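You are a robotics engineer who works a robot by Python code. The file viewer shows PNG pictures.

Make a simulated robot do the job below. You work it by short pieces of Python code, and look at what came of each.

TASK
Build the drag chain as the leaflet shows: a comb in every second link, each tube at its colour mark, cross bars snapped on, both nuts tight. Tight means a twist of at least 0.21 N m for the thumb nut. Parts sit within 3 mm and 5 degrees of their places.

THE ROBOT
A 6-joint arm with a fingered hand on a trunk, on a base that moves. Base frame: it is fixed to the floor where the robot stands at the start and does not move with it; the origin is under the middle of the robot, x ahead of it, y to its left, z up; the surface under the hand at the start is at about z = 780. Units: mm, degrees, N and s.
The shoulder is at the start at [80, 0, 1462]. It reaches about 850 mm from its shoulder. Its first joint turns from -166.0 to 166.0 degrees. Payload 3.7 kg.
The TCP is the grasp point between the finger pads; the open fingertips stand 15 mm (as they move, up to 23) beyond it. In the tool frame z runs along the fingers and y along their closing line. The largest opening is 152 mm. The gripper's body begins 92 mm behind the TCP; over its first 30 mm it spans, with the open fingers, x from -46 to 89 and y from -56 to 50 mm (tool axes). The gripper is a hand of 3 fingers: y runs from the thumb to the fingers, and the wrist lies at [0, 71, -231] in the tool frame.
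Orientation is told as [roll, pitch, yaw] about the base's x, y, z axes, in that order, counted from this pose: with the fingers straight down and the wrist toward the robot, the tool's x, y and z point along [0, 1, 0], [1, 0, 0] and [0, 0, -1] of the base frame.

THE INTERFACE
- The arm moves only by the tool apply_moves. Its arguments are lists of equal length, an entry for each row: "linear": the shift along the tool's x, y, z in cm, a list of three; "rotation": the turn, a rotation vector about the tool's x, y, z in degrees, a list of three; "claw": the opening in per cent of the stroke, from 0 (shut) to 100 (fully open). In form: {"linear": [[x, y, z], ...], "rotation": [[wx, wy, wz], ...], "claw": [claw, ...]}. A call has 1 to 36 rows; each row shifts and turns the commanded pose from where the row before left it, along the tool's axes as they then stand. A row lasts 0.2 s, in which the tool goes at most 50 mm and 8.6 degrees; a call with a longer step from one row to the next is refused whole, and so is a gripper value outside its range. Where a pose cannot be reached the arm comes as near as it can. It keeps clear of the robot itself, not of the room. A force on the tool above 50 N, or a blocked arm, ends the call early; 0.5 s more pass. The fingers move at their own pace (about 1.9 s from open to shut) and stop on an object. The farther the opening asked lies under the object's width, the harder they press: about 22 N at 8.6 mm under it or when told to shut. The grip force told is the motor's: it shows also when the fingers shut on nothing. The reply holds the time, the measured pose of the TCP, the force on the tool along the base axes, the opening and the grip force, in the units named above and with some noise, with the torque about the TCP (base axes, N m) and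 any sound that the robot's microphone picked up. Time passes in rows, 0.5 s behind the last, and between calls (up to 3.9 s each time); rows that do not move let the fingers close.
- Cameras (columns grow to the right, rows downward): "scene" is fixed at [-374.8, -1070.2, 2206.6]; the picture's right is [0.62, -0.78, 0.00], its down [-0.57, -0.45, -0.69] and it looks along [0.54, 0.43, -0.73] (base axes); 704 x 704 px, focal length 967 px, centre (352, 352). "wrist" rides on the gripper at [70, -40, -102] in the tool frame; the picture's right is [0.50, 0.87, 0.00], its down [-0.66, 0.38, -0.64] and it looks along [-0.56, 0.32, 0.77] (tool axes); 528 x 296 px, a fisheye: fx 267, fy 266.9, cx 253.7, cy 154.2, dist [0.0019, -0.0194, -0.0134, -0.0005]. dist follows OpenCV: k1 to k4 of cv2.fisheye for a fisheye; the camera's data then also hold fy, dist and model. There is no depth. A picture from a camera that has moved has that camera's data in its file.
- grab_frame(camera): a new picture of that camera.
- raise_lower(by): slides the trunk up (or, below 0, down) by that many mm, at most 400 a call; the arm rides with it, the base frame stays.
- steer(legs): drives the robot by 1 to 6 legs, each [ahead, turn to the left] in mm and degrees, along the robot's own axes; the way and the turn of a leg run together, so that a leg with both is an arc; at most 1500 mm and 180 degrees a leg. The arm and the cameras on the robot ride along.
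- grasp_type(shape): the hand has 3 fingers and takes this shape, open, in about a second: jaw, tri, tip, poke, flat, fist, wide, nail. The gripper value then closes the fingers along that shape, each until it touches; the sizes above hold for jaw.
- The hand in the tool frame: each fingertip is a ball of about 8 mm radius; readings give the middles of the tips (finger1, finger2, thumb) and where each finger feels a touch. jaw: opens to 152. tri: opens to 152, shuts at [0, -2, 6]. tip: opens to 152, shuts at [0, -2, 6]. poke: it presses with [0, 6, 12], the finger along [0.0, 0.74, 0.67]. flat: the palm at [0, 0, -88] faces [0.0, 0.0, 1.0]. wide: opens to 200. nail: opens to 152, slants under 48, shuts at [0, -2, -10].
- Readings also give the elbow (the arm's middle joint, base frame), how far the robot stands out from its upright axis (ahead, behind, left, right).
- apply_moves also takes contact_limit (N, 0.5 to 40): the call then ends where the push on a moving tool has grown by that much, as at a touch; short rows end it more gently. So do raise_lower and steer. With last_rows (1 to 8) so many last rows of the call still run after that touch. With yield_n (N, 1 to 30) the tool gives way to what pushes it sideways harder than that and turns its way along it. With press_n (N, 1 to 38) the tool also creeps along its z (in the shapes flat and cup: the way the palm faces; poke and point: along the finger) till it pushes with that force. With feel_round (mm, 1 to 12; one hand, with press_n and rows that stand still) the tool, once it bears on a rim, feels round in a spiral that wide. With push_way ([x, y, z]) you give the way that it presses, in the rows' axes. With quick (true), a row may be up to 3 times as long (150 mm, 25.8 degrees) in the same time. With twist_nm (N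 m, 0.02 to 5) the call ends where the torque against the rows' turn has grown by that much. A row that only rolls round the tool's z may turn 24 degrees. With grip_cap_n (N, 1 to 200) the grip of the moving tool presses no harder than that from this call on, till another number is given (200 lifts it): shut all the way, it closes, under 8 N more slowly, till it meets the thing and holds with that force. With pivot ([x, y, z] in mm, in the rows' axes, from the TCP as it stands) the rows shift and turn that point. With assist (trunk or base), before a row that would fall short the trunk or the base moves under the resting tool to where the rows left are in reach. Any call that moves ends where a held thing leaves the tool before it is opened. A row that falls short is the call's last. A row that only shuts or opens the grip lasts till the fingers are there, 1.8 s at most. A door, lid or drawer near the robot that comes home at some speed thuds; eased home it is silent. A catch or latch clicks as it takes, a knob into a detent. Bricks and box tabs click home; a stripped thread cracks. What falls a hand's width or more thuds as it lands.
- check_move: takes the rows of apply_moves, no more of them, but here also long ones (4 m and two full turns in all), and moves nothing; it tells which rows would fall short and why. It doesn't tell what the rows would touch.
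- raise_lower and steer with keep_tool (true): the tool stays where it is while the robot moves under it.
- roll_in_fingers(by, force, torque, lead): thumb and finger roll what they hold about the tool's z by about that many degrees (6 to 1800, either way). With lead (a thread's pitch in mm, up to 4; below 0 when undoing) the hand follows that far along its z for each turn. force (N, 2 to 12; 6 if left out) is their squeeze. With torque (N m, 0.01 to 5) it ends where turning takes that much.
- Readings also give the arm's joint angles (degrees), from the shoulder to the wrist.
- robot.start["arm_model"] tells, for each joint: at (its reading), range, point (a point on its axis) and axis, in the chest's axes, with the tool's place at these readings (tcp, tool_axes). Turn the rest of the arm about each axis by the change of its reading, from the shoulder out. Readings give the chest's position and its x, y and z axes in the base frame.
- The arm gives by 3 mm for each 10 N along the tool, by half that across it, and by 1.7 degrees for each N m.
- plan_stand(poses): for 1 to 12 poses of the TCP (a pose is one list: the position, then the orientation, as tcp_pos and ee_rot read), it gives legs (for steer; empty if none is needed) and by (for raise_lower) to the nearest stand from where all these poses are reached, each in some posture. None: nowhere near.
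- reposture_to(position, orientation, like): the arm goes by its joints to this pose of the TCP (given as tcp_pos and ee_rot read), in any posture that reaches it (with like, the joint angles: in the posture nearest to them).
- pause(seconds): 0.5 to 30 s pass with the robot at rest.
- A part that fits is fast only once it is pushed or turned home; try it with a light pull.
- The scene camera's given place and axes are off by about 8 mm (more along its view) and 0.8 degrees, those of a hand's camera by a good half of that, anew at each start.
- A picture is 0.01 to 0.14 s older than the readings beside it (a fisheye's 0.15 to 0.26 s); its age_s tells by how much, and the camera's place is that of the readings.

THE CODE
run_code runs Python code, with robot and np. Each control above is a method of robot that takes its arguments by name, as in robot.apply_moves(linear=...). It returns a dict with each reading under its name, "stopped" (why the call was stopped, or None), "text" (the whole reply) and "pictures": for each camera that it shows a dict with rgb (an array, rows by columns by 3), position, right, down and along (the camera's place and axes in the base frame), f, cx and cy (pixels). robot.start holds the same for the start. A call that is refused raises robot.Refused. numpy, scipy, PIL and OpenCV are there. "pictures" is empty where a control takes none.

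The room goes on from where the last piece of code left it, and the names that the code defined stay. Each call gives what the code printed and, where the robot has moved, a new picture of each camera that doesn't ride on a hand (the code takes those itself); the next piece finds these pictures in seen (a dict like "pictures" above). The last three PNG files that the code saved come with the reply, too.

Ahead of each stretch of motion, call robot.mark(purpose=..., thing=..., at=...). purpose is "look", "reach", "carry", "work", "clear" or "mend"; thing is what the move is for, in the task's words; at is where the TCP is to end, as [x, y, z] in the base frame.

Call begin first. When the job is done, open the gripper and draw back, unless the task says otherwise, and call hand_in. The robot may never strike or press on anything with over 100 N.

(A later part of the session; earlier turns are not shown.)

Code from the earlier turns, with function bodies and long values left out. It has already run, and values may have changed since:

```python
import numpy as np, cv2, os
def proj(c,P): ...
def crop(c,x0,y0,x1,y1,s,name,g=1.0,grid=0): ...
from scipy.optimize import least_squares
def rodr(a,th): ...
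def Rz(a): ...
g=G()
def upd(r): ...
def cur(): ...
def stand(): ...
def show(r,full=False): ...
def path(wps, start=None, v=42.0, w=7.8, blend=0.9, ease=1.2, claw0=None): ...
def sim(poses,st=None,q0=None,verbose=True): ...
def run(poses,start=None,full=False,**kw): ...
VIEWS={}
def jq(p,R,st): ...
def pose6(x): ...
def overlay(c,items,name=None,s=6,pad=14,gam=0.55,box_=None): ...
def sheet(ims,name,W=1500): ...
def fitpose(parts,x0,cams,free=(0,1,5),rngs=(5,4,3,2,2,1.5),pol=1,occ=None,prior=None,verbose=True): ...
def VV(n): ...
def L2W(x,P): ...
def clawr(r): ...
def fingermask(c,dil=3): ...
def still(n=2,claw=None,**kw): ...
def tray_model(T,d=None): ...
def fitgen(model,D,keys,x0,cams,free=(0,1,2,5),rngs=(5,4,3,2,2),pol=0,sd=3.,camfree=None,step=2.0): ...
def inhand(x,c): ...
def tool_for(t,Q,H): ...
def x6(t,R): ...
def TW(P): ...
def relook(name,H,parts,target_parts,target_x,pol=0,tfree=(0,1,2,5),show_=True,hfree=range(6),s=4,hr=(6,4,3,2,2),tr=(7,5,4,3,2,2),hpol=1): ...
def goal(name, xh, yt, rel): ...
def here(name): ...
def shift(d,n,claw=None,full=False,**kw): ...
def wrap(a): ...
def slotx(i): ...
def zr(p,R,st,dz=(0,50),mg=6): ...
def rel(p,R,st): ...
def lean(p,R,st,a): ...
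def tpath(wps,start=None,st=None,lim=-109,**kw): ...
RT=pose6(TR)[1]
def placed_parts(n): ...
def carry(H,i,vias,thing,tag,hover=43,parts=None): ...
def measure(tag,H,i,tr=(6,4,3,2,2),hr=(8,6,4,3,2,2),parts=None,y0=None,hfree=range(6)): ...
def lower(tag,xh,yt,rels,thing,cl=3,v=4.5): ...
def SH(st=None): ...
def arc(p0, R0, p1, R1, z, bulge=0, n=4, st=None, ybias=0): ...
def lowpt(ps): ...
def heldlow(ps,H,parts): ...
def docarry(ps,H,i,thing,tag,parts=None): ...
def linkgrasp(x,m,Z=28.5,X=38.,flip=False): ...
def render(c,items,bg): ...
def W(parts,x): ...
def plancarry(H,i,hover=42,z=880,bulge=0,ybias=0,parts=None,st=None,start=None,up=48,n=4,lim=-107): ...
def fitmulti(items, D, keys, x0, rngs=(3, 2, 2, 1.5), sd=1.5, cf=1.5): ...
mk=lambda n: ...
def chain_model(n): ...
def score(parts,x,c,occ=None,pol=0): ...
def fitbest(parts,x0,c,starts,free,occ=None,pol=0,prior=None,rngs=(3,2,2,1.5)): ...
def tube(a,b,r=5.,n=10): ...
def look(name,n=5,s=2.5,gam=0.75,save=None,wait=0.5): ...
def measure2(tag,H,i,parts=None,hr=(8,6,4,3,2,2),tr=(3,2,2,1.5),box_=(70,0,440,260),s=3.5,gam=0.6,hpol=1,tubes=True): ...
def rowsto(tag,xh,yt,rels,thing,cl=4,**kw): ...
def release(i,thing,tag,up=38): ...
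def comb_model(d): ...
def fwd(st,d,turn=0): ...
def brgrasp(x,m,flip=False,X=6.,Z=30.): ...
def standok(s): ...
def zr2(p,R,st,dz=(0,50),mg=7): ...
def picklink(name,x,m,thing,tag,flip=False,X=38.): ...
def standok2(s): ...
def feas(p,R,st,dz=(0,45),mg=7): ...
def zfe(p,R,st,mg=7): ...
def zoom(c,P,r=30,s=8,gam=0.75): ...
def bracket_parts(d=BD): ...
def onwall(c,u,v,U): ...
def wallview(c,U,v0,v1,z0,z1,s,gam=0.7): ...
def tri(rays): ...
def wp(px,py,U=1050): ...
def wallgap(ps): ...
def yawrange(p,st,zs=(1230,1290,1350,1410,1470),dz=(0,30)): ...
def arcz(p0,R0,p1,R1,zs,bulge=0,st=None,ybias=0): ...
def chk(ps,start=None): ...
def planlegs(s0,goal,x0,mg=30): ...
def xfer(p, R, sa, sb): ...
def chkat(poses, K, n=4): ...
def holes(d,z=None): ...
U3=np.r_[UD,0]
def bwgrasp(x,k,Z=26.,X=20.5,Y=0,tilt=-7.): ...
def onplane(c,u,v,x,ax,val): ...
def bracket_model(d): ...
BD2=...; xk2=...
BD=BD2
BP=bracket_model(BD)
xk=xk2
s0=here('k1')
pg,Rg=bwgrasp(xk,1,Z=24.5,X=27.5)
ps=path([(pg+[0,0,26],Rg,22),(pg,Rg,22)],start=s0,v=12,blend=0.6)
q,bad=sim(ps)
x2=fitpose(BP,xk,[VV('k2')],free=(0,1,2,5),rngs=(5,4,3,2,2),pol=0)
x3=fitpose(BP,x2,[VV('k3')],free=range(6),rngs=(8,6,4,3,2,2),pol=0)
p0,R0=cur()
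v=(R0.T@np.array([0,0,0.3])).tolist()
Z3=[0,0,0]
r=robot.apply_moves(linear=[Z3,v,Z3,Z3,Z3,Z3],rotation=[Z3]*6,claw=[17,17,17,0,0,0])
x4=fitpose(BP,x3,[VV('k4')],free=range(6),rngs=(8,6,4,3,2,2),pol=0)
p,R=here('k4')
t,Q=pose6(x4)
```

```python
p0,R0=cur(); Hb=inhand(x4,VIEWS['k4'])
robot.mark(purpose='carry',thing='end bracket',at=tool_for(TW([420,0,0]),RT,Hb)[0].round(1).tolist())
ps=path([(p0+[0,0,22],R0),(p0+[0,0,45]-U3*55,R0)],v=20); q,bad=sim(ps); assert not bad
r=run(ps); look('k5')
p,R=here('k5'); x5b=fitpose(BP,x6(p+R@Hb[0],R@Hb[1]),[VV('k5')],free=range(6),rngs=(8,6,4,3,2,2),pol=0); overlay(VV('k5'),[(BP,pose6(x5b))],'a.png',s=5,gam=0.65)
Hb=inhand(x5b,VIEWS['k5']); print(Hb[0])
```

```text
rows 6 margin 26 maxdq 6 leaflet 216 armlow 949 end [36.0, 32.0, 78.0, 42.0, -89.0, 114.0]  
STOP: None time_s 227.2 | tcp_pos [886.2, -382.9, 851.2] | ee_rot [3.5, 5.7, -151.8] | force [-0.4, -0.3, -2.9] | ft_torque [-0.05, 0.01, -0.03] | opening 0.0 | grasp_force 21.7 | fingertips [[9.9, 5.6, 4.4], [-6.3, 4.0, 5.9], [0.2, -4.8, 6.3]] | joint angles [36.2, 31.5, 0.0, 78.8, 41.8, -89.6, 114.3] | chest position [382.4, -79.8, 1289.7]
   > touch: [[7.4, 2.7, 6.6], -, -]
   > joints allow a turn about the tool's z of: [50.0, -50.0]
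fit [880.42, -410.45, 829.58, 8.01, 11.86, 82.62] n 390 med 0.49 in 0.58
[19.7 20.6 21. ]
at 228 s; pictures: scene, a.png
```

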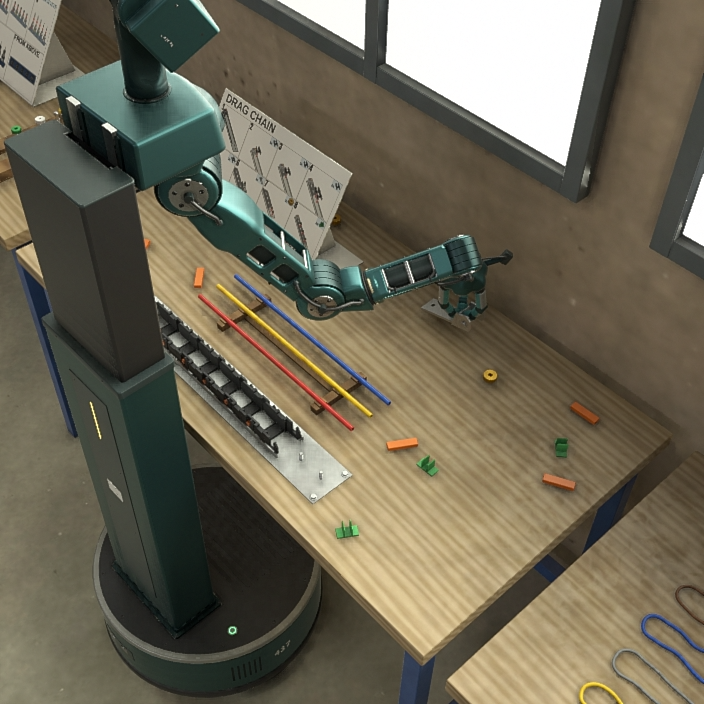

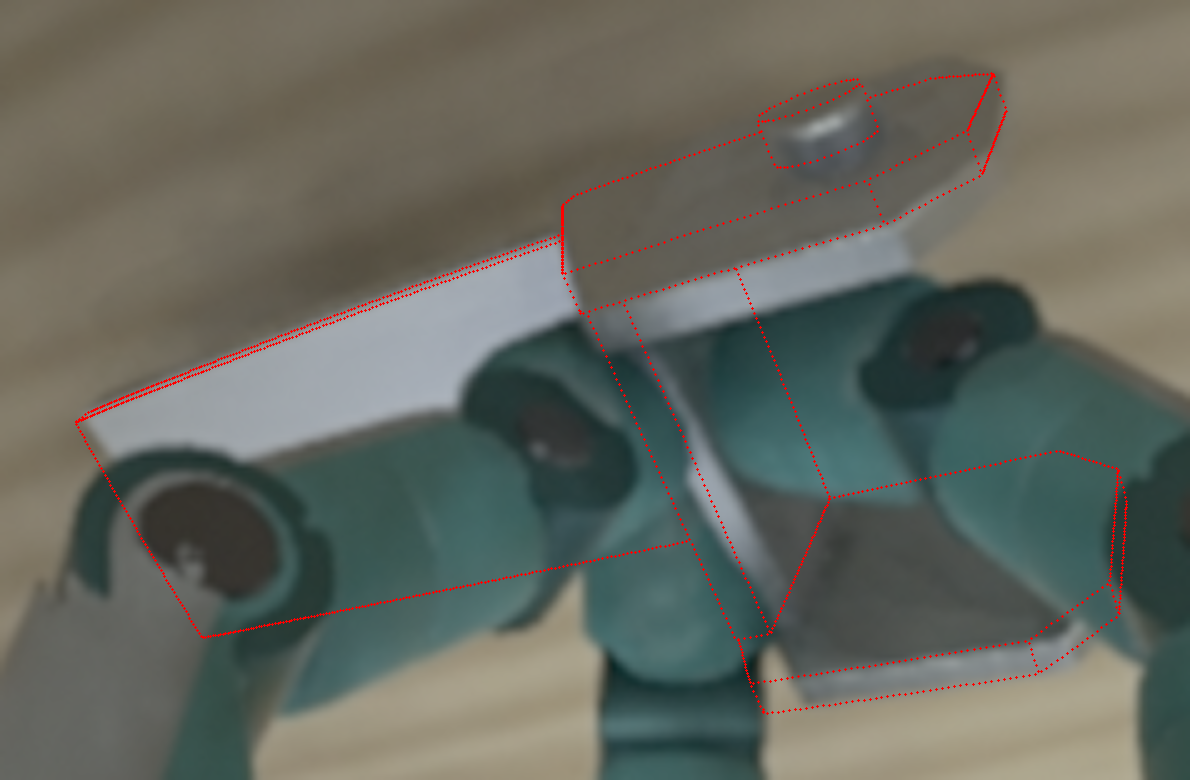

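```python
c=VV('k5'); p,R=here('k5'); H4=inhand(x4,VIEWS['k4']); t0,Q0=p+R@H4[0],R@H4[1]
res=[]
piv=np.array([22,0,21.])
for pit in (8,13,18):
  for rol in (-4,0,4):
    for yw in (-6,-2):
      for dz in (0,-2.5):
        Q=Q0@Rz(yw)@rodr(np.array([0,1.,0]),np.radians(pit))@rodr(np.array([1.,0,0]),np.radians(rol)); t=t0+Q0@piv-Q@piv+[0,0,dz]
        y=fitpose(BP,x6(t,Q),[c],free=range(6),rngs=(6,4,3,2),pol=0,verbose=False); res.append((score(BP,y,c,None,0),y))
res.sort(key=lambda r:-r[0])
for s,y in res[:5]: print('%.3f'%s,y.round(1))
x5b=res[0][1]; t,Q=pose6(x5b); print([(Q.T@(p+R@np.array(v,float)-t)).round(1).tolist() for v in g.last['fingertips']], 'low',min((v@Q.T+t)[:,2].min() for v in BP))
overlay(c,[(BP,pose6(x5b))],'a.png',s=5,gam=0.65)
r=robot.pause(seconds=1.0); print(r['text'][:900]); upd(r); look('k6',wait=0); print(np.abs(VV('k6')['rgb'].astype(float)-c['rgb']).mean())
y=fitpose(BP,x5b,[VV('k6')],free=range(6),rngs=(3,2,2),pol=0); print(inhand(x5b,VIEWS['k5'])[0],inhand(y,VIEWS['k6'])[0])
```

```text
0.337 [ 880.4 -410.9  829.8    8.1   12.7   82.9]
0.337 [ 880.4 -410.8  829.8    8.1   12.7   82.9]
0.306 [ 880.5 -413.4  828.7    1.8   15.1   84.1]
0.301 [ 880.3 -413.7  828.8    2.1   16.3   84.4]
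0.301 [ 880.9 -413.1  828.7    1.5   13.7   83.7]
[[12.7, -1.7, 20.9], [27.1, 6.1, 20.7], [26.6, -4.6, 23.0]] low 799.1527423453601
time_s: 228.7
tcp_pos: [886.3, -383.1, 850.9]
ee_rot: [3.5, 5.7, -151.8]
force: [0.2, 0.3, -2.4]
mean force: [-0.24, 0.13, -3.12]
ft_torque: [-0.05, 0.01, 0.01]
opening: 0.0
grasp_force: 22.1
shape: jaw
fingertips: [[9.9, 5.6, 4.4], [-6.3, 4.0, 5.9], [0.2, -4.8, 6.3]]
touch: [[6.1, 3.0, 5.6], -, -]
joint angles: [36.1, 31.6, 0.0, 78.5, 41.8, -89.6, 114.2]
elbow: [615.0, -233.6, 1018.2]
trunk travel left (down, up): [-649.0, 191.0]
robot x, y, heading: [384.6, -80.8, -7.9]
stands out: [628.0, 268.0, 304.0, 336.0]
chest position: [382.2, -79.8, 1289.7]
chest axes: [[0.9905, -0.1372, -0.0004], [0.1372, 0.9905, 0.0002], [0.0004, -0.0003, 1.0]]
4.488316872457363
fit [880.35, -410.61, 829.68, 8.05, 12.69, 82.86] n 397 med 0.44 in 0.58
[20.1 20.8 20.8] [19.9 20.8 21. ]
at 229 s; pictures: scene, a.png
```

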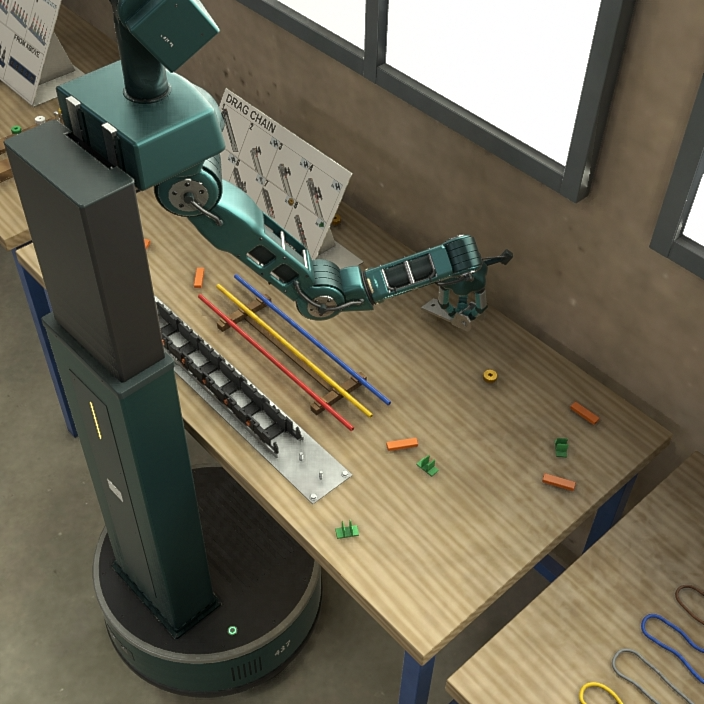

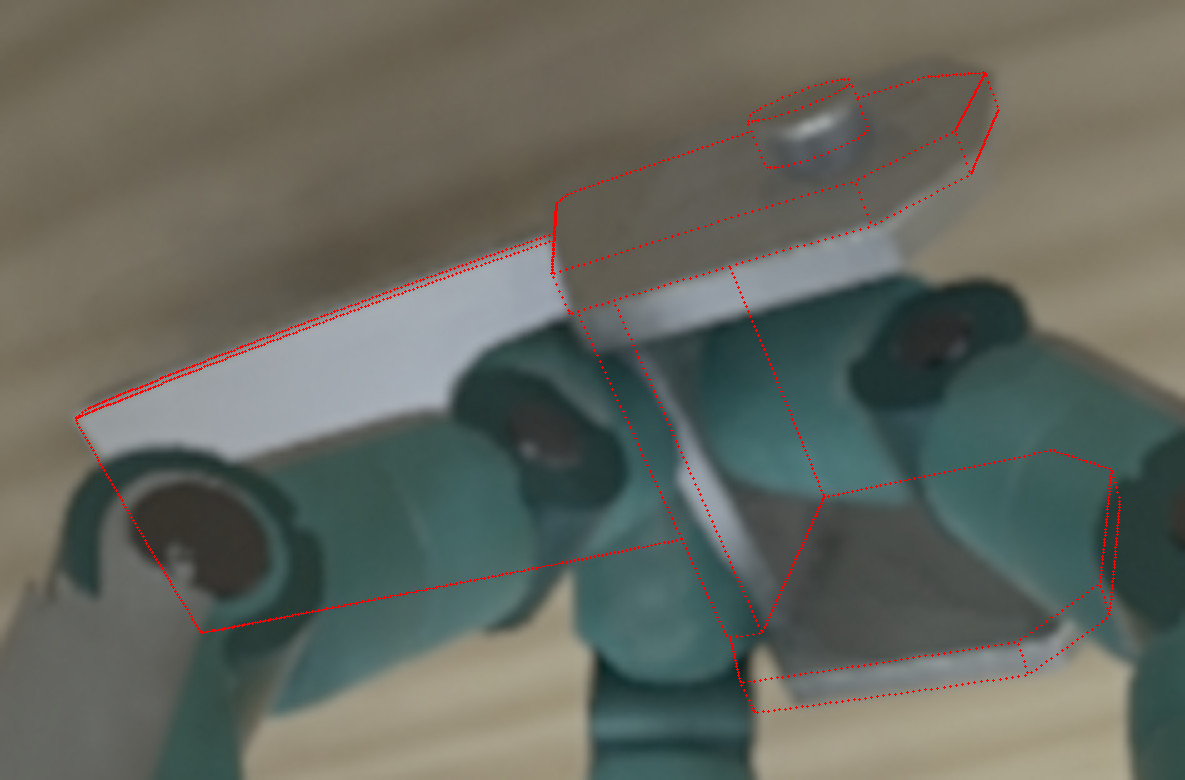

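```python
crop(VV('k6'),105,40,365,215,6,'a.png',g=0.75,grid=10)
crop(VV('k2'),120,50,370,215,6,'b.png',g=0.65,grid=10)
```

```text
at 229 s; pictures: a.png, b.png
```

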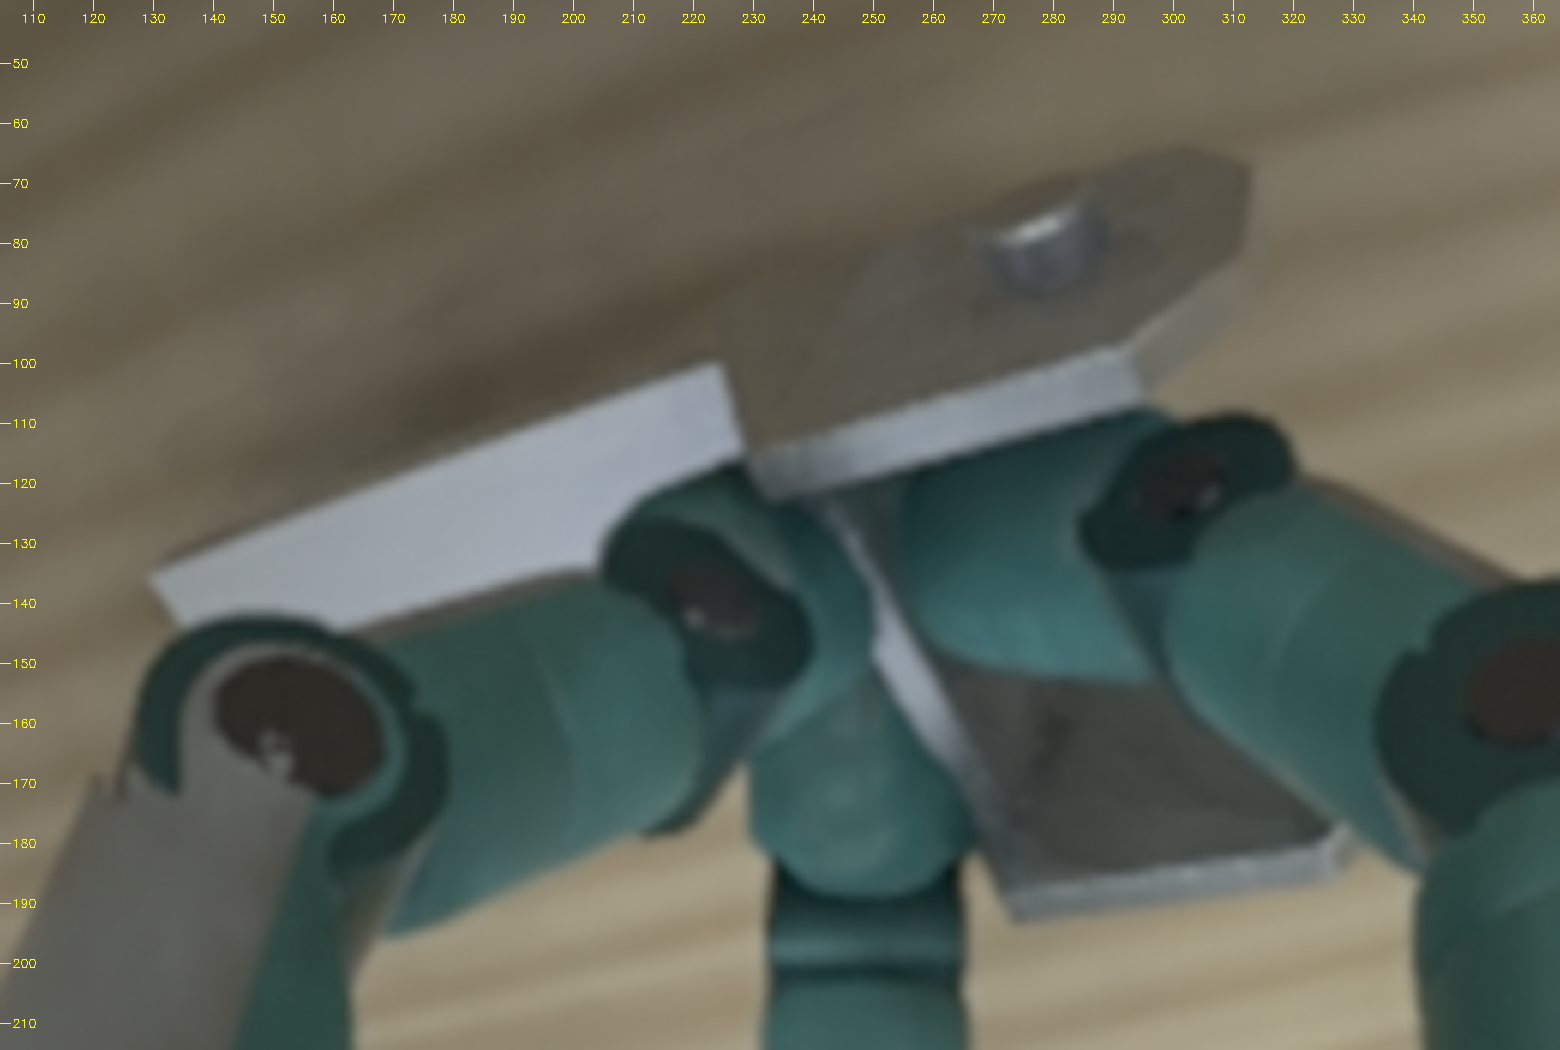

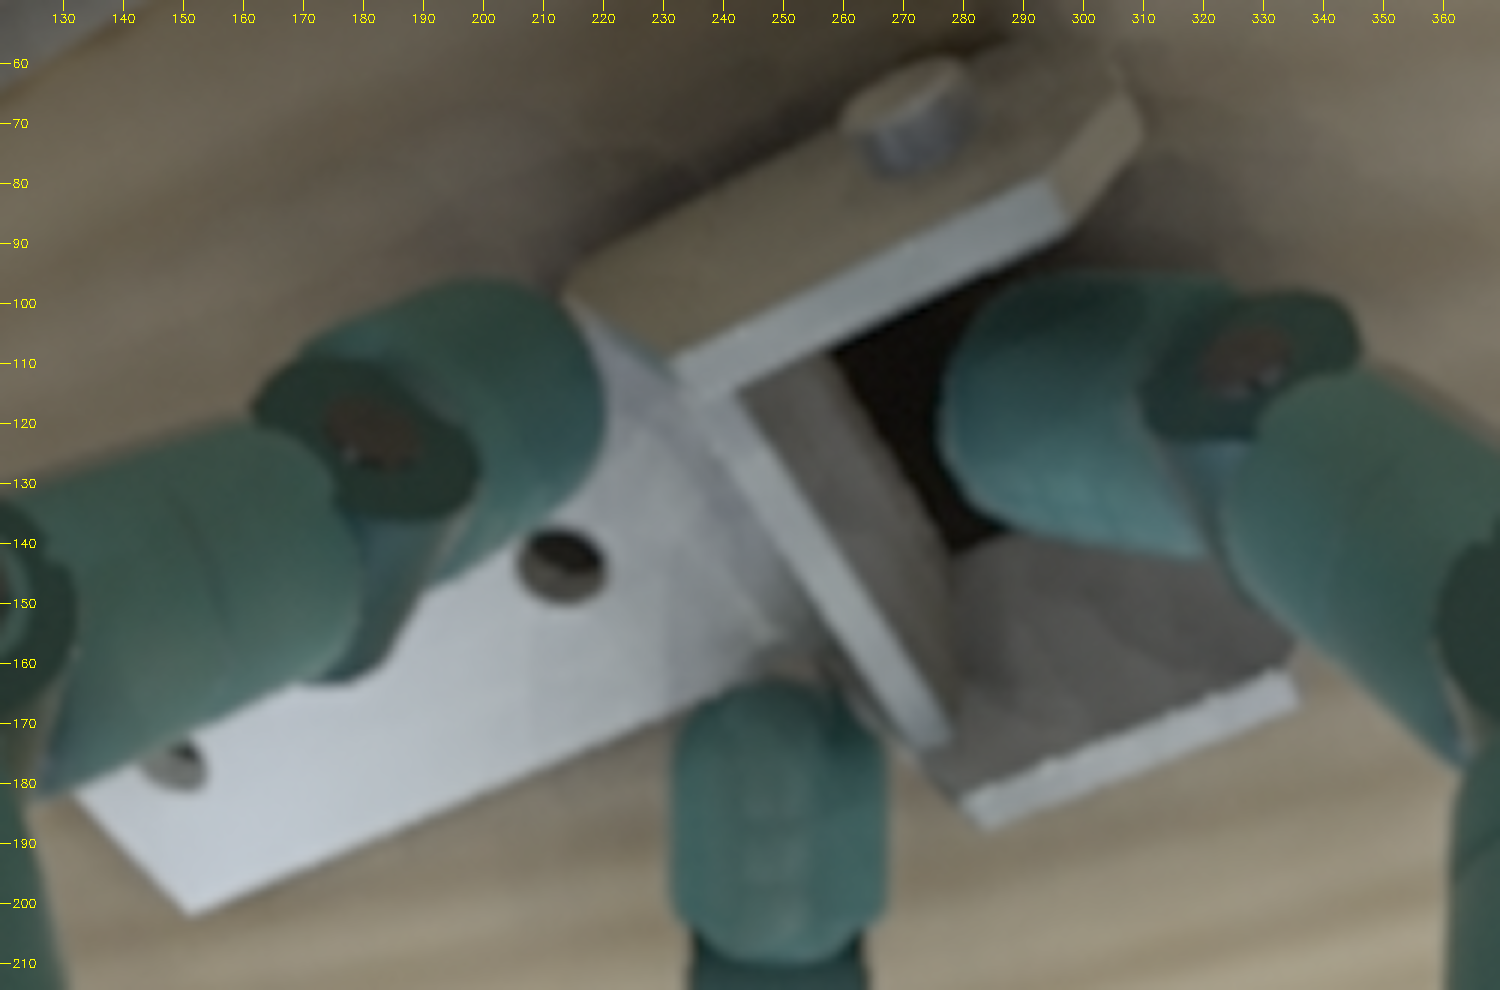

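```python
def bpts(d):
    f=-d['xe']+d['ch']
    return dict(ntor=(d['xc'],-d['wc'],d['H']),ntir=(d['xc'],-d['wi'],d['H']),ntof=(f,-d['wc'],d['H']),ntif=(f,-d['wi'],d['H']),ftir=(d['xc'],d['wi'],d['H']),ftor=(d['xc'],d['wc'],d['H']),ftif=(f,d['wi'],d['H']),ftof=(f,d['wc'],d['H']),
      ef=(d['x1'],d['pw'],d['pt']),en=(d['x1'],-d['pw'],d['pt']),h1=(d['h1'],0,d['pt']),h2=(d['h2'],0,d['pt']),wb=(d['xw0'],d['wi'],0),wt=(d['xw0'],d['wi'],d['hw']),pin=(0,-d['yp'],18),nb=(f,-d['wc'],0),nf1=(-d['xe'],-d['wc'],d['ch']),nf2=(-d['xe'],-d['wc'],d['H']-d['ch']))
O2=dict(ntor=(230.5,109.5),ntof=(293,78.5),ntif=(297.5,87),ftir=(279.5,182.5),ftor=(284,188),ftif=(333,160.5),ftof=(336.5,167.5),ef=(151,202.3),h1=(213,143.8),h2=(148,176.5),wb=(277.5,142),wt=(278,173),pin=(270,66))
O6=dict(ntor=(229,115.5),ntir=(233,123),ntof=(291,97),ntif=(295,106.5),ftir=(272,188),ftor=(274.5,193.5),ftif=(326,180),ftof=(328,186),en=(129,135.8),nb=(302,63.5),nf1=(313,67),nf2=(311.5,81))
O1=dict(ntor=(237,76.5),ntof=(280,53.5),ntif=(284,59),ftir=(273.5,135),ftor=(277.5,139.5),wt=(273.5,128.5),wb=(274,109),h1=(222.3,110.8),pin=(265,46.3),ef=(169,165.5))
keys=['xc','x1','pt','h1','h2','xw0','hw','xe','ch','H','yp']
def f(y):
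    d=dict(BD); d.update(zip(keys,y[:len(keys)])); z=y[len(keys):]; P=bpts(d); r=[]
    for O,cn,x in [(O2,'k2',np.r_[z[0:3],0,0,z[3]]),(O1,'k1',np.r_[z[4:7],0,0,z[7]]),(O6,'k6',z[8:14])]:
        t,Q=pose6(x); r+=[(proj(VV(cn),np.array([P[k] for k in O])@Q.T+t)-np.array(list(O.values()))).ravel()]
    return np.concatenate(r+[(y[:len(keys)]-[BD[k] for k in keys])/np.array([1,3,3,3,3,2,2,.5,.5,.3,.5])*0.4])
s=least_squares(f,np.r_[[BD[k] for k in keys],x2[[0,1,2,5]],xk[[0,1,2,5]],x5b],loss='soft_l1',f_scale=0.7)
print({k:round(v,1) for k,v in zip(keys,s.x)},s.x[len(keys):].round(1),'rms',np.sqrt((s.fun**2).mean()))
BD.update(zip(keys,s.x[:len(keys)])); BD['xw1']=BD['xw0']+4; BP=bracket_model(BD); x6b=s.x[-6:]
p,R=here('k6'); t,Q=pose6(x6b); print([(Q.T@(p+R@np.array(v,float)-t)).round(1).tolist() for v in g.last['fingertips']], 'low',min((v@Q.T+t)[:,2].min() for v in BP))
overlay(VV('k6'),[(BP,pose6(x6b))],'a.png',s=5,gam=0.65)
```

```text
{'xc': np.float64(20.2), 'x1': np.float64(125.0), 'pt': np.float64(4.6), 'h1': np.float64(52.6), 'h2': np.float64(108.7), 'xw0': np.float64(20.6), 'hw': np.float64(27.9), 'xe': np.float64(14.9), 'ch': np.float64(7.3), 'H': np.float64(35.8), 'yp': np.float64(28.0)} [ 940.8 -419.   777.7   88.   939.8 -418.9  778.5   87.8  883.1 -413.8  830.5   -0.6   13.1   83.6] rms 0.6078502048399242
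[[15.3, -2.1, 20.6], [29.7, 5.5, 21.6], [29.2, -5.4, 22.3]] low 801.961519373916
at 229 s; pictures: a.png
```

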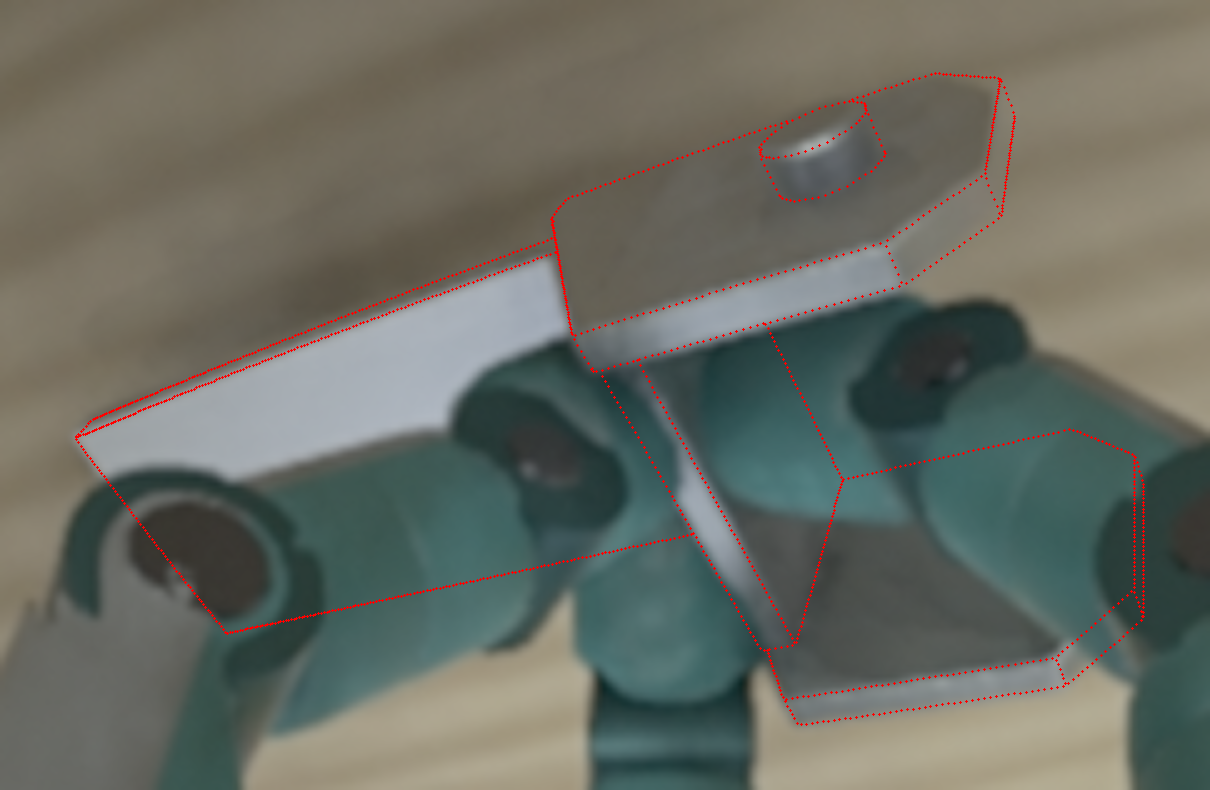

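```python
p0,R0=cur(); robot.mark(purpose='mend',thing='end bracket',at=[round(p0[0],1),round(p0[1],1),800.])
ps=path([(p0+[0,0,-22],R0)],v=14,ease=0.6); run(ps)
r=shift([0,0,-27],6,contact_limit=7); look('k7',wait=0)
p,R=here('k7'); xg=np.r_[x6b[0],x6b[1]+3,778.5,0,0,x6b[5]+1.5]
x7=fitbest(BP,xg,VV('k7'),[[0,0,0],[2,0,0,0,0,2],[0,2,0,0,0,2],[-2,0,0,0,0,0],[0,-2,0,0,0,3],[0,0,2,0,2,0]],range(6),rngs=(6,4,3,2,2)); print(x7)
t,Q=pose6(x7); print([(Q.T@(p+R@np.array(v,float)-t)).round(1).tolist() for v in g.last['fingertips']+[[0,0,0]]])
overlay(VV('k7'),[(BP,pose6(x7))],'a.png',s=5,gam=0.65)
```

```text
STOP: None time_s 229.5 | tcp_pos [887.0, -383.9, 829.9] | ee_rot [3.3, 5.6, -151.8] | force [0.3, -0.5, -2.9] | ft_torque [-0.08, 0.01, 0.03] | opening 0.0 | grasp_force 22.2 | fingertips [[9.9, 5.6, 4.4], [-6.3, 4.0, 5.9], [0.2, -4.8, 6.3]] | joint angles [36.1, 30.9, 0.0, 75.0, 41.9, -86.5, 111.5] | chest position [382.3, -79.8, 1289.7]
   > touch: [[5.2, 3.4, 5.7], -, -]
   > joints allow a turn about the tool's z of: [50.0, -70.0]
STOP: None time_s 231.1 | tcp_pos [885.5, -381.8, 803.9] | ee_rot [3.5, 5.8, -151.8] | force [-0.9, 0.5, 2.5] | ft_torque [0.04, 0.01, -0.03] | opening 0.0 | grasp_force 22.2 | fingertips [[9.9, 5.6, 4.4], [-6.3, 4.0, 5.9], [-0.2, -3.3, 6.2]] | joint angles [36.1, 30.3, 0.0, 70.4, 42.4, -82.5, 108.0] | chest position [381.5, -78.7, 1290.0]
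   > touch: [[6.2, 3.7, 4.5], -, -]
   > joints allow a turn about the tool's z of: [50.0, -80.0]
  score 0.286 [3.53, 2.34, -1.54, 1.68, -0.38, -1.28]
  score 0.286 [3.52, 2.31, -1.51, 1.66, -0.37, -1.27]
  score 0.283 [3.62, 2.04, -1.29, 1.45, -0.91, -1.3]
  score 0.271 [-3.25, 2.75, -0.8, 2.39, 6.74, 0.65]
[ 881.  -407.1  777.     1.7   -0.4   83.8]
[[14.8, -3.4, 23.7], [29.1, 4.1, 21.1], [28.2, -5.3, 22.2], [26.1, -1.8, 27.9]]
at 231 s; pictures: scene, a.png
```

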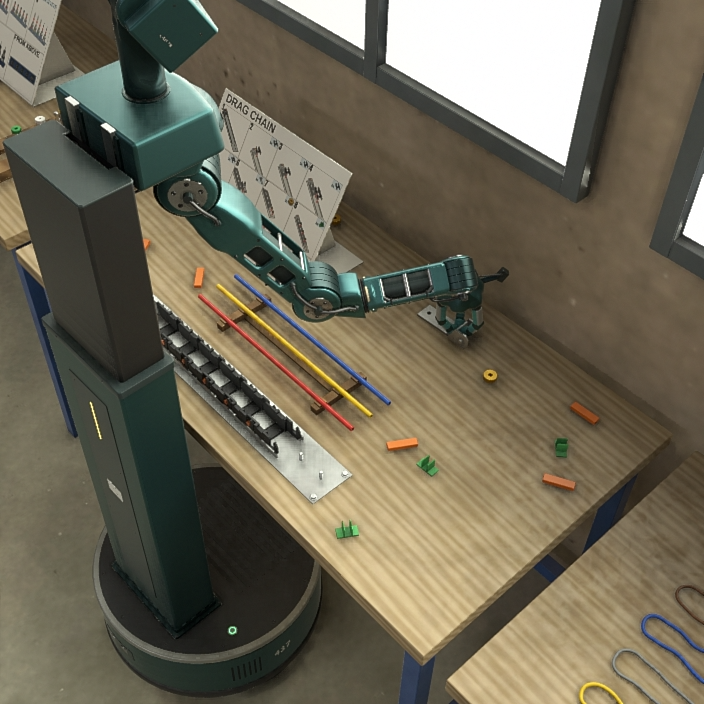

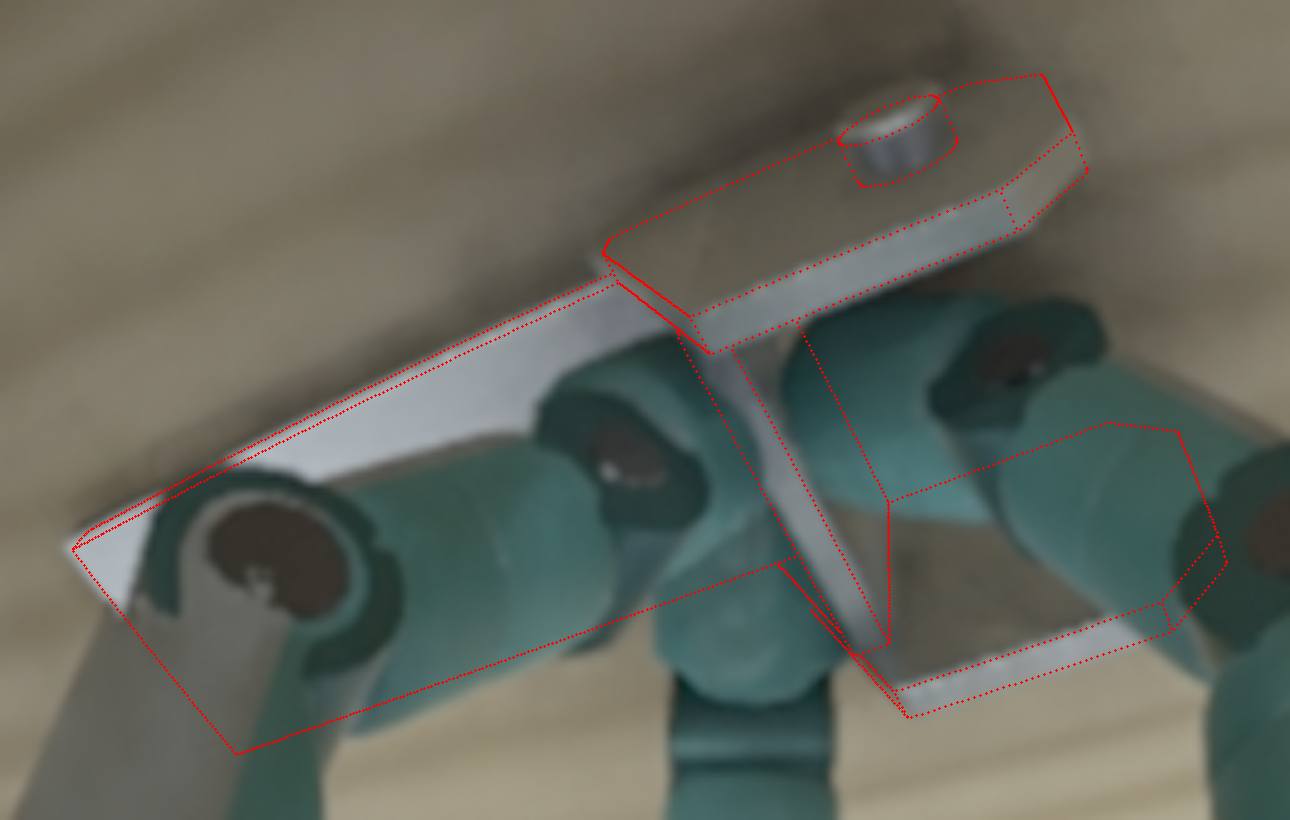

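```python
show(still(2,11)); look('k8',wait=0)
x8=fitpose(BP,np.r_[x7[:2],778.3,0,0,x7[5]],[VV('k8')],free=(0,1,2,5),rngs=(5,4,3,2,2),pol=0)
s0=here('k8'); pg,Rg=bwgrasp(x8,1,Z=21.5,X=26.3,tilt=0); Rg=Rz(3)@Rg
print('move',pg-s0[0])
ps=path([(pg+[0,0,3],Rg,11),(pg,Rg,11)],start=s0,v=2.5,w=3,blend=0.3,ease=0.5); q,bad=sim(ps); assert not bad
r=run(ps,start=s0,contact_limit=3); look('k9',wait=0)
x9=fitpose(BP,x8,[VV('k9')],free=(0,1,2,5),rngs=(5,4,3,2,2),pol=0); p,R=here('k9'); t,Q=pose6(x9); print([(Q.T@(p+R@np.array(v,float)-t)).round(1).tolist() for v in g.last['fingertips']+[[0,0,0]]])
overlay(VV('k9'),[(BP,pose6(x9))],'a.png',s=5,gam=0.65)
```

```text
STOP: None time_s 233.4 | tcp_pos [886.1, -382.3, 805.3] | ee_rot [3.5, 5.7, -151.9] | force [1.7, -0.1, 1.0] | ft_torque [0.04, 0.02, 0.0] | opening 17.6 | grasp_force 0.0 | fingertips [[14.7, 8.9, 6.0], [-15.2, 8.7, 5.7], [0.5, -16.6, 6.2]] | joint angles [36.1, 30.3, 0.0, 70.7, 42.3, -82.7, 108.2] | chest position [382.9, -78.9, 1288.3]
   > mean force: [0.35, 0.68, 0.15]
   > touch: [-, [-14.6, 16.3, 7.2], -]
   > joints allow a turn about the tool's z of: [50.0, -80.0]
fit [882.88, -407.12, 779.33, 0.0, 0.0, 83.99] n 322 med 0.30 in 0.73
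move [-1.1  2.2 -4.7]
Traceback (most recent call last):
  File "code134", line 5, in <module>
    ps=path([(pg+[0,0,3],Rg,11),(pg,Rg,11)],start=s0,v=2.5,w=3,blend=0.3,ease=0.5); q,bad=sim(ps); assert not bad
                                                                                          ~~~^^^^
  File "code6", line 64, in sim
    s=ik_all(p,R,st)
  File "code4", line 44, in ik_all
    q=np.array([q1,q2,0,q4,0,0,0.]); _,R00,J,_P=fkj(q)
                                                ~~~^^^
  File "code4", line 10, in fkj
    Ri=rodr(AXn[i],np.radians(q[i]-Q0[i]))
                                   ~~^^^
IndexError: index 3 is out of bounds for axis 0 with size 3
at 233 s; pictures: scene
```

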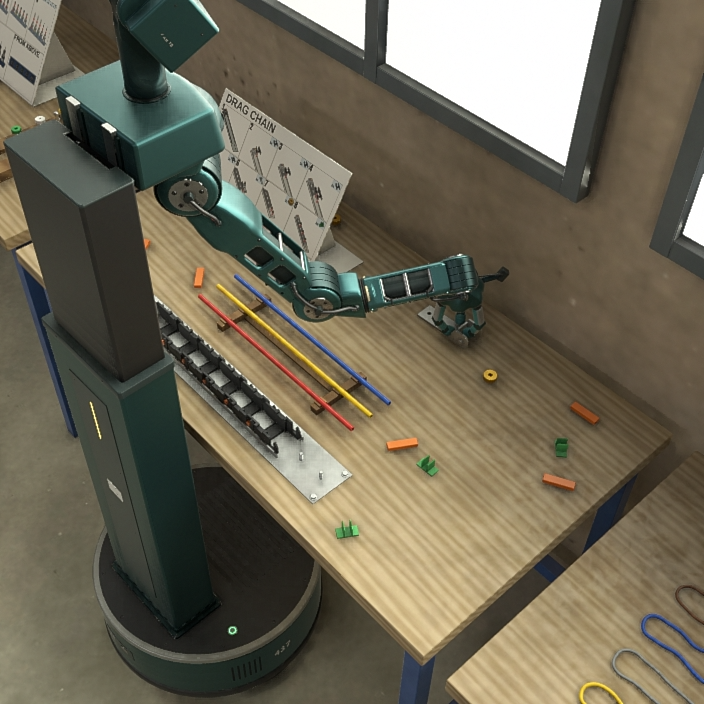

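```python
am=robot.start['arm_model']; print(am if len(str(am))<1500 else str(am)[:1500])
import types,builtins
used=set()
def names(co):
    out=set(co.co_names)
    for k in co.co_consts:
        if isinstance(k,types.CodeType): out|=names(k)
    return out
import dis
def gl(co):
    out={i.argval for i in dis.get_instructions(co) if i.opname=='LOAD_GLOBAL'}
    for k in co.co_consts:
        if isinstance(k,types.CodeType): out|=gl(k)
    return out
use={}
for n_,f_ in list(globals().items()):
    if isinstance(f_,types.FunctionType) and f_.__globals__ is globals():
        for k in gl(f_.__code__):
            if k in globals() and not isinstance(globals()[k],(types.FunctionType,types.ModuleType,type)): use.setdefault(k,[]).append(n_)
print({k:v[:3] for k,v in use.items()})
```

```text
{'at': [60.87, 40.8, 0.0, 57.33, -38.18, -114.72, -72.16], 'range': [[-164.0, 164.0], [-66.0, 124.0], [0.0, 0.0], [2.0, 147.0], [-164.0, 164.0], [-115.0, 55.0], [-172.0, 172.0]], 'point': [[80.0, 0.2, 98.3], [80.0, 0.2, 0.1], [112.6, -58.2, -77.4], [201.5, -217.8, -235.4], [244.3, -294.5, -258.2], [330.0, -448.4, -233.0], [285.0, -448.4, -286.6]], 'axis': [[0.0, -0.0002, -1.0], [-0.8735, -0.4868, 0.0001], [0.0, 0.0, 0.0], [-0.8735, -0.4868, 0.0001], [0.4819, -0.8647, 0.1417], [-0.7292, -0.3062, 0.6119], [-0.6428, -0.0002, -0.7661]], 'slides': [False, False, False, False, False, False, False], 'tcp': [259.3, -448.5, -463.6], 'tool_axes': [[0.0, 1.0, -0.0002], [1.0, 0.0, 0.0], [0.0, -0.0002, -1.0]]}
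{'robot': ['grab', 'show', 'run'], 'R0m': ['fk', 'fkj'], 'Q0': ['fk', 'fkj'], 'AX': ['fk'], 'T0': ['fk', 'fkj'], 'AP': ['fk', 'fkj'], 'ACT': ['fkj', 'ik_local', 'margin'], 'AXn': ['fkj'], 'RNG': ['margin'], 'RB': ['Rrpy', 'rpy', 'Ryaw'], 'WR': ['ik_all', 'handpts', 'rel'], 'g': ['upd', 'cur', 'stand'], 'LUP': ['leafdist', 'lookleaf', 'LP'], 'BL': ['leafdist', 'lookleaf', 'LP'], 'e1': ['leafdist', 'lookleaf', 'LP'], 'LH': ['leafdist'], 'CAMR': ['campose', 'camof', 'tcp_from_cam'], 'CAMP': ['campose', 'camof'], 'W0': ['camof'], 'CAMP0': ['tcp_from_cam'], 'VIEWS': ['V', 'BA', 'VV'], 'EXTRA': ['BA', 'BA2'], 'OBS': ['BA', 'BA2'], 'PTS': ['BA', 'BA2'], 'TIPUV': ['tipres'], 'TIPS0': ['tipres'], 'CT': ['tipres'], 'LN': ['lookleaf'], 'LD': ['BA2', 'tray_model', 'bracket_model'], 'LM': ['BA2', 'picklink', 'placed_parts'], 'LK': ['BA2'], 'ZT': ['BA2'], 'LOBS': ['BA2'], 'TR': ['TW', 'slotx', 'release'], 'RT': ['measure', 'carry', 'release'], 'TM': ['chain_model'], 'TUBL': ['measure2'], 'UD': ['standok', 'standok2', 'onwall'], 'UE': ['standok', 'standok2'], 'LEG': ['standok', 'standok2'], 'O6': ['f'], 'O2': ['f'], 'O1': ['f'], 'BD': ['f'], 'keys': ['f'], 'VD': ['wallview', 'wp'], 'UW': ['wallgap']}
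at 233 s; pictures: none, as the robot has not moved
```

```python
Q0=np.array(am['at'],float)
PROT={k:globals()[k] for k in ['R0m','Q0','AX','T0','AP','ACT','AXn','RNG','RB','WR','g','LUP','BL','e1','LH','CAMR','CAMP','W0','CAMP0','VIEWS','LD','LM','TR','RT','TM','TUBL','UD','UE','LEG','VD']}
def guard():
    for k,v in PROT.items():
        if globals()[k] is not v: print('restored',k); globals()[k]=v
print(jq(*cur(),stand()),g.last['joint angles'])
q,bad=sim(ps); assert not bad
r=run(ps,start=s0,contact_limit=3); look('k9',wait=0)
x9=fitpose(BP,x8,[VV('k9')],free=(0,1,2,5),rngs=(5,4,3,2,2),pol=0); p,R=here('k9'); t,Q=pose6(x9); print([(Q.T@(p+R@np.array(v,float)-t)).round(1).tolist() for v in g.last['fingertips']+[[0,0,0]]])
overlay(VV('k9'),[(BP,pose6(x9))],'a.png',s=5,gam=0.65)
```

```text
([36, 30, 71, 42, -83, 108], 32) [36.1, 30.3, 0.0, 70.7, 42.3, -82.7, 108.2]
rows 4 margin 31 maxdq 2 leaflet 214 armlow 948 end [34.0, 34.0, 65.0, 37.0, -84.0, 112.0]  
STOP: stopped in row 4: the force on the tool changed by as much as was asked; the commanded pose now lies on the row's line, as far along as the tool got time_s 234.9 | tcp_pos [886.6, -380.6, 802.3] | ee_rot [-0.1, 0.1, -152.7] | force [0.9, 0.0, 2.0] | ft_torque [0.01, 0.03, 0.01] | opening 16.7 | grasp_force 0.1 | fingertips [[14.7, 8.9, 6.0], [-15.1, 8.6, 6.9], [0.5, -16.6, 6.2]] | joint angles [34.0, 34.1, 0.0, 64.9, 37.3, -83.9, 112.0] | chest position [382.6, -78.9, 1288.2]
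   > touch: [[9.0, 3.9, 6.4], [-13.3, 11.7, 12.7], -]
   > joints allow a turn about the tool's z of: [50.0, -50.0]
   > stopped in row 4: the force on the tool changed by as much as was asked; the commanded pose now lies on the row's line, as far along as the tool got
fit [883.52, -407.42, 779.0, 0.0, 0.0, 86.2] n 251 med 0.83 in 0.43
[[9.4, 0.2, 17.9], [35.1, 15.3, 17.0], [34.7, -14.3, 17.8], [26.5, 0.2, 23.9]]
at 235 s; pictures: scene, a.png
```

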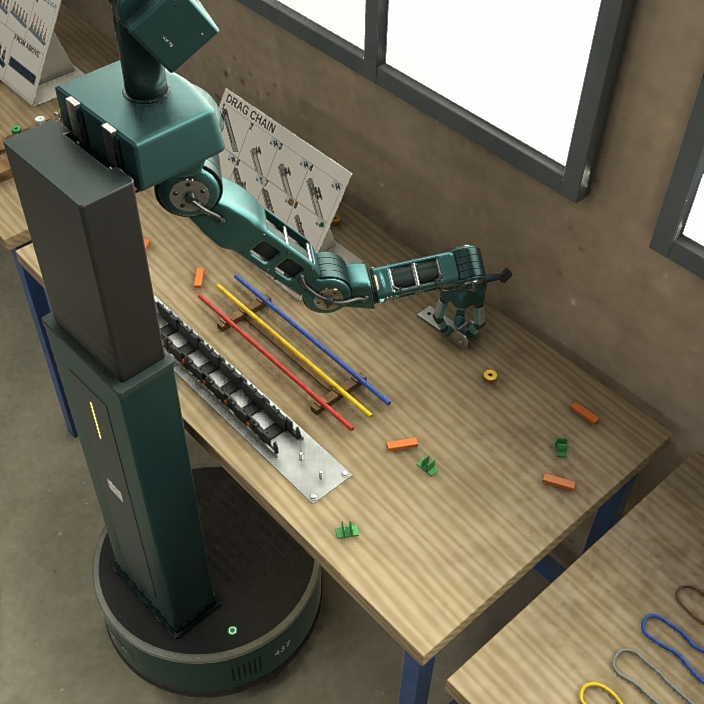

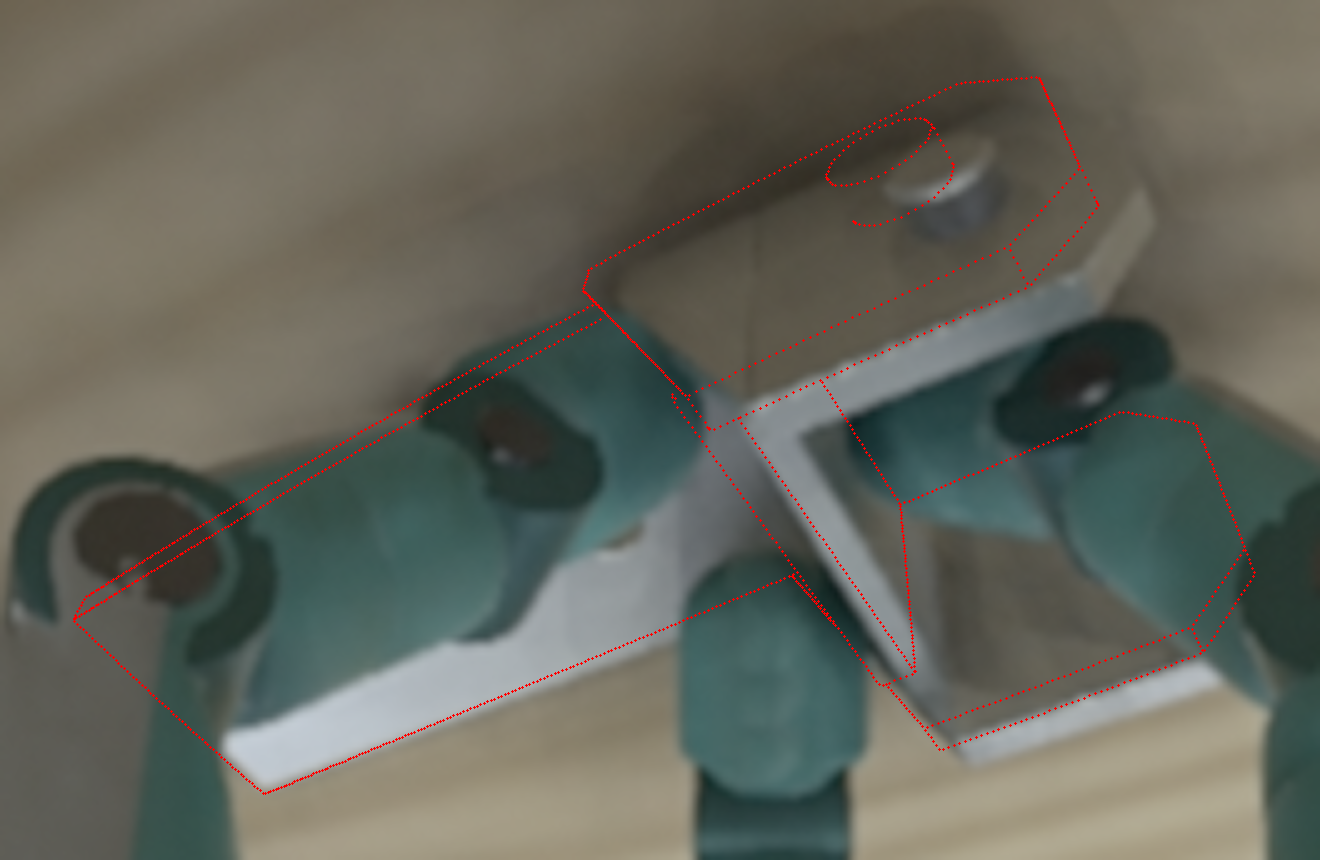

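```python
look('k10')
x10=fitbest(BP,np.r_[x8[:2],778.5,0,0,x8[5]],VV('k10'),[[0,0,0],[-2,0,0],[-2,2,0],[0,2,0],[-3,0,1],[-2,-2,0],[0,0,2]],(0,1,2,5),rngs=(6,4,3,2,2)); print(x10)
p,R=here('k10'); t,Q=pose6(x10); print([(Q.T@(p+R@np.array(v,float)-t)).round(1).tolist() for v in g.last['fingertips']+[[0,0,0]]]); print(g.last['text'][:420])
overlay(VV('k10'),[(BP,pose6(x10))],'a.png',s=5,gam=0.65)
```

```text
score 0.368 [-3.07, 1.45, 0.11, 0.0, 0.0, -0.02]
  score 0.368 [-3.07, 1.45, 0.11, 0.0, 0.0, -0.02]
  score 0.368 [-3.07, 1.45, 0.11, 0.0, 0.0, -0.02]
  score 0.326 [0.46, 1.36, 0.29, 0.0, 0.0, -0.08]
[ 881.1 -410.   778.6    0.     0.    84. ]
[[12.9, -2.9, 16.5], [37.9, 13.6, 16.0], [38.7, -16.1, 16.8], [30.0, -1.9, 22.9]]
time_s: 235.5
tcp_pos: [886.3, -380.2, 802.4]
ee_rot: [-0.1, 0.2, -152.7]
force: [0.7, -0.8, 1.0]
mean force: [0.4, -0.16, 1.33]
ft_torque: [-0.02, 0.0, 0.01]
opening: 16.4
grasp_force: 0.0
shape: jaw
fingertips: [[14.8, 8.5, 6.4], [-15.1, 8.6, 6.9], [0.5, -16.6, 6.2]]
touch: [[9.1, 5.0, 6.8], [-13.4, 13.8, 11.6], -]
joint angles: [34.0, 33.8, 0.0, 65.4, 37.3, -84.0, 112.0]
elbow: [622.6, -238.1, 1024.2]
trunk travel
at 235 s; pictures: scene, a.png
```

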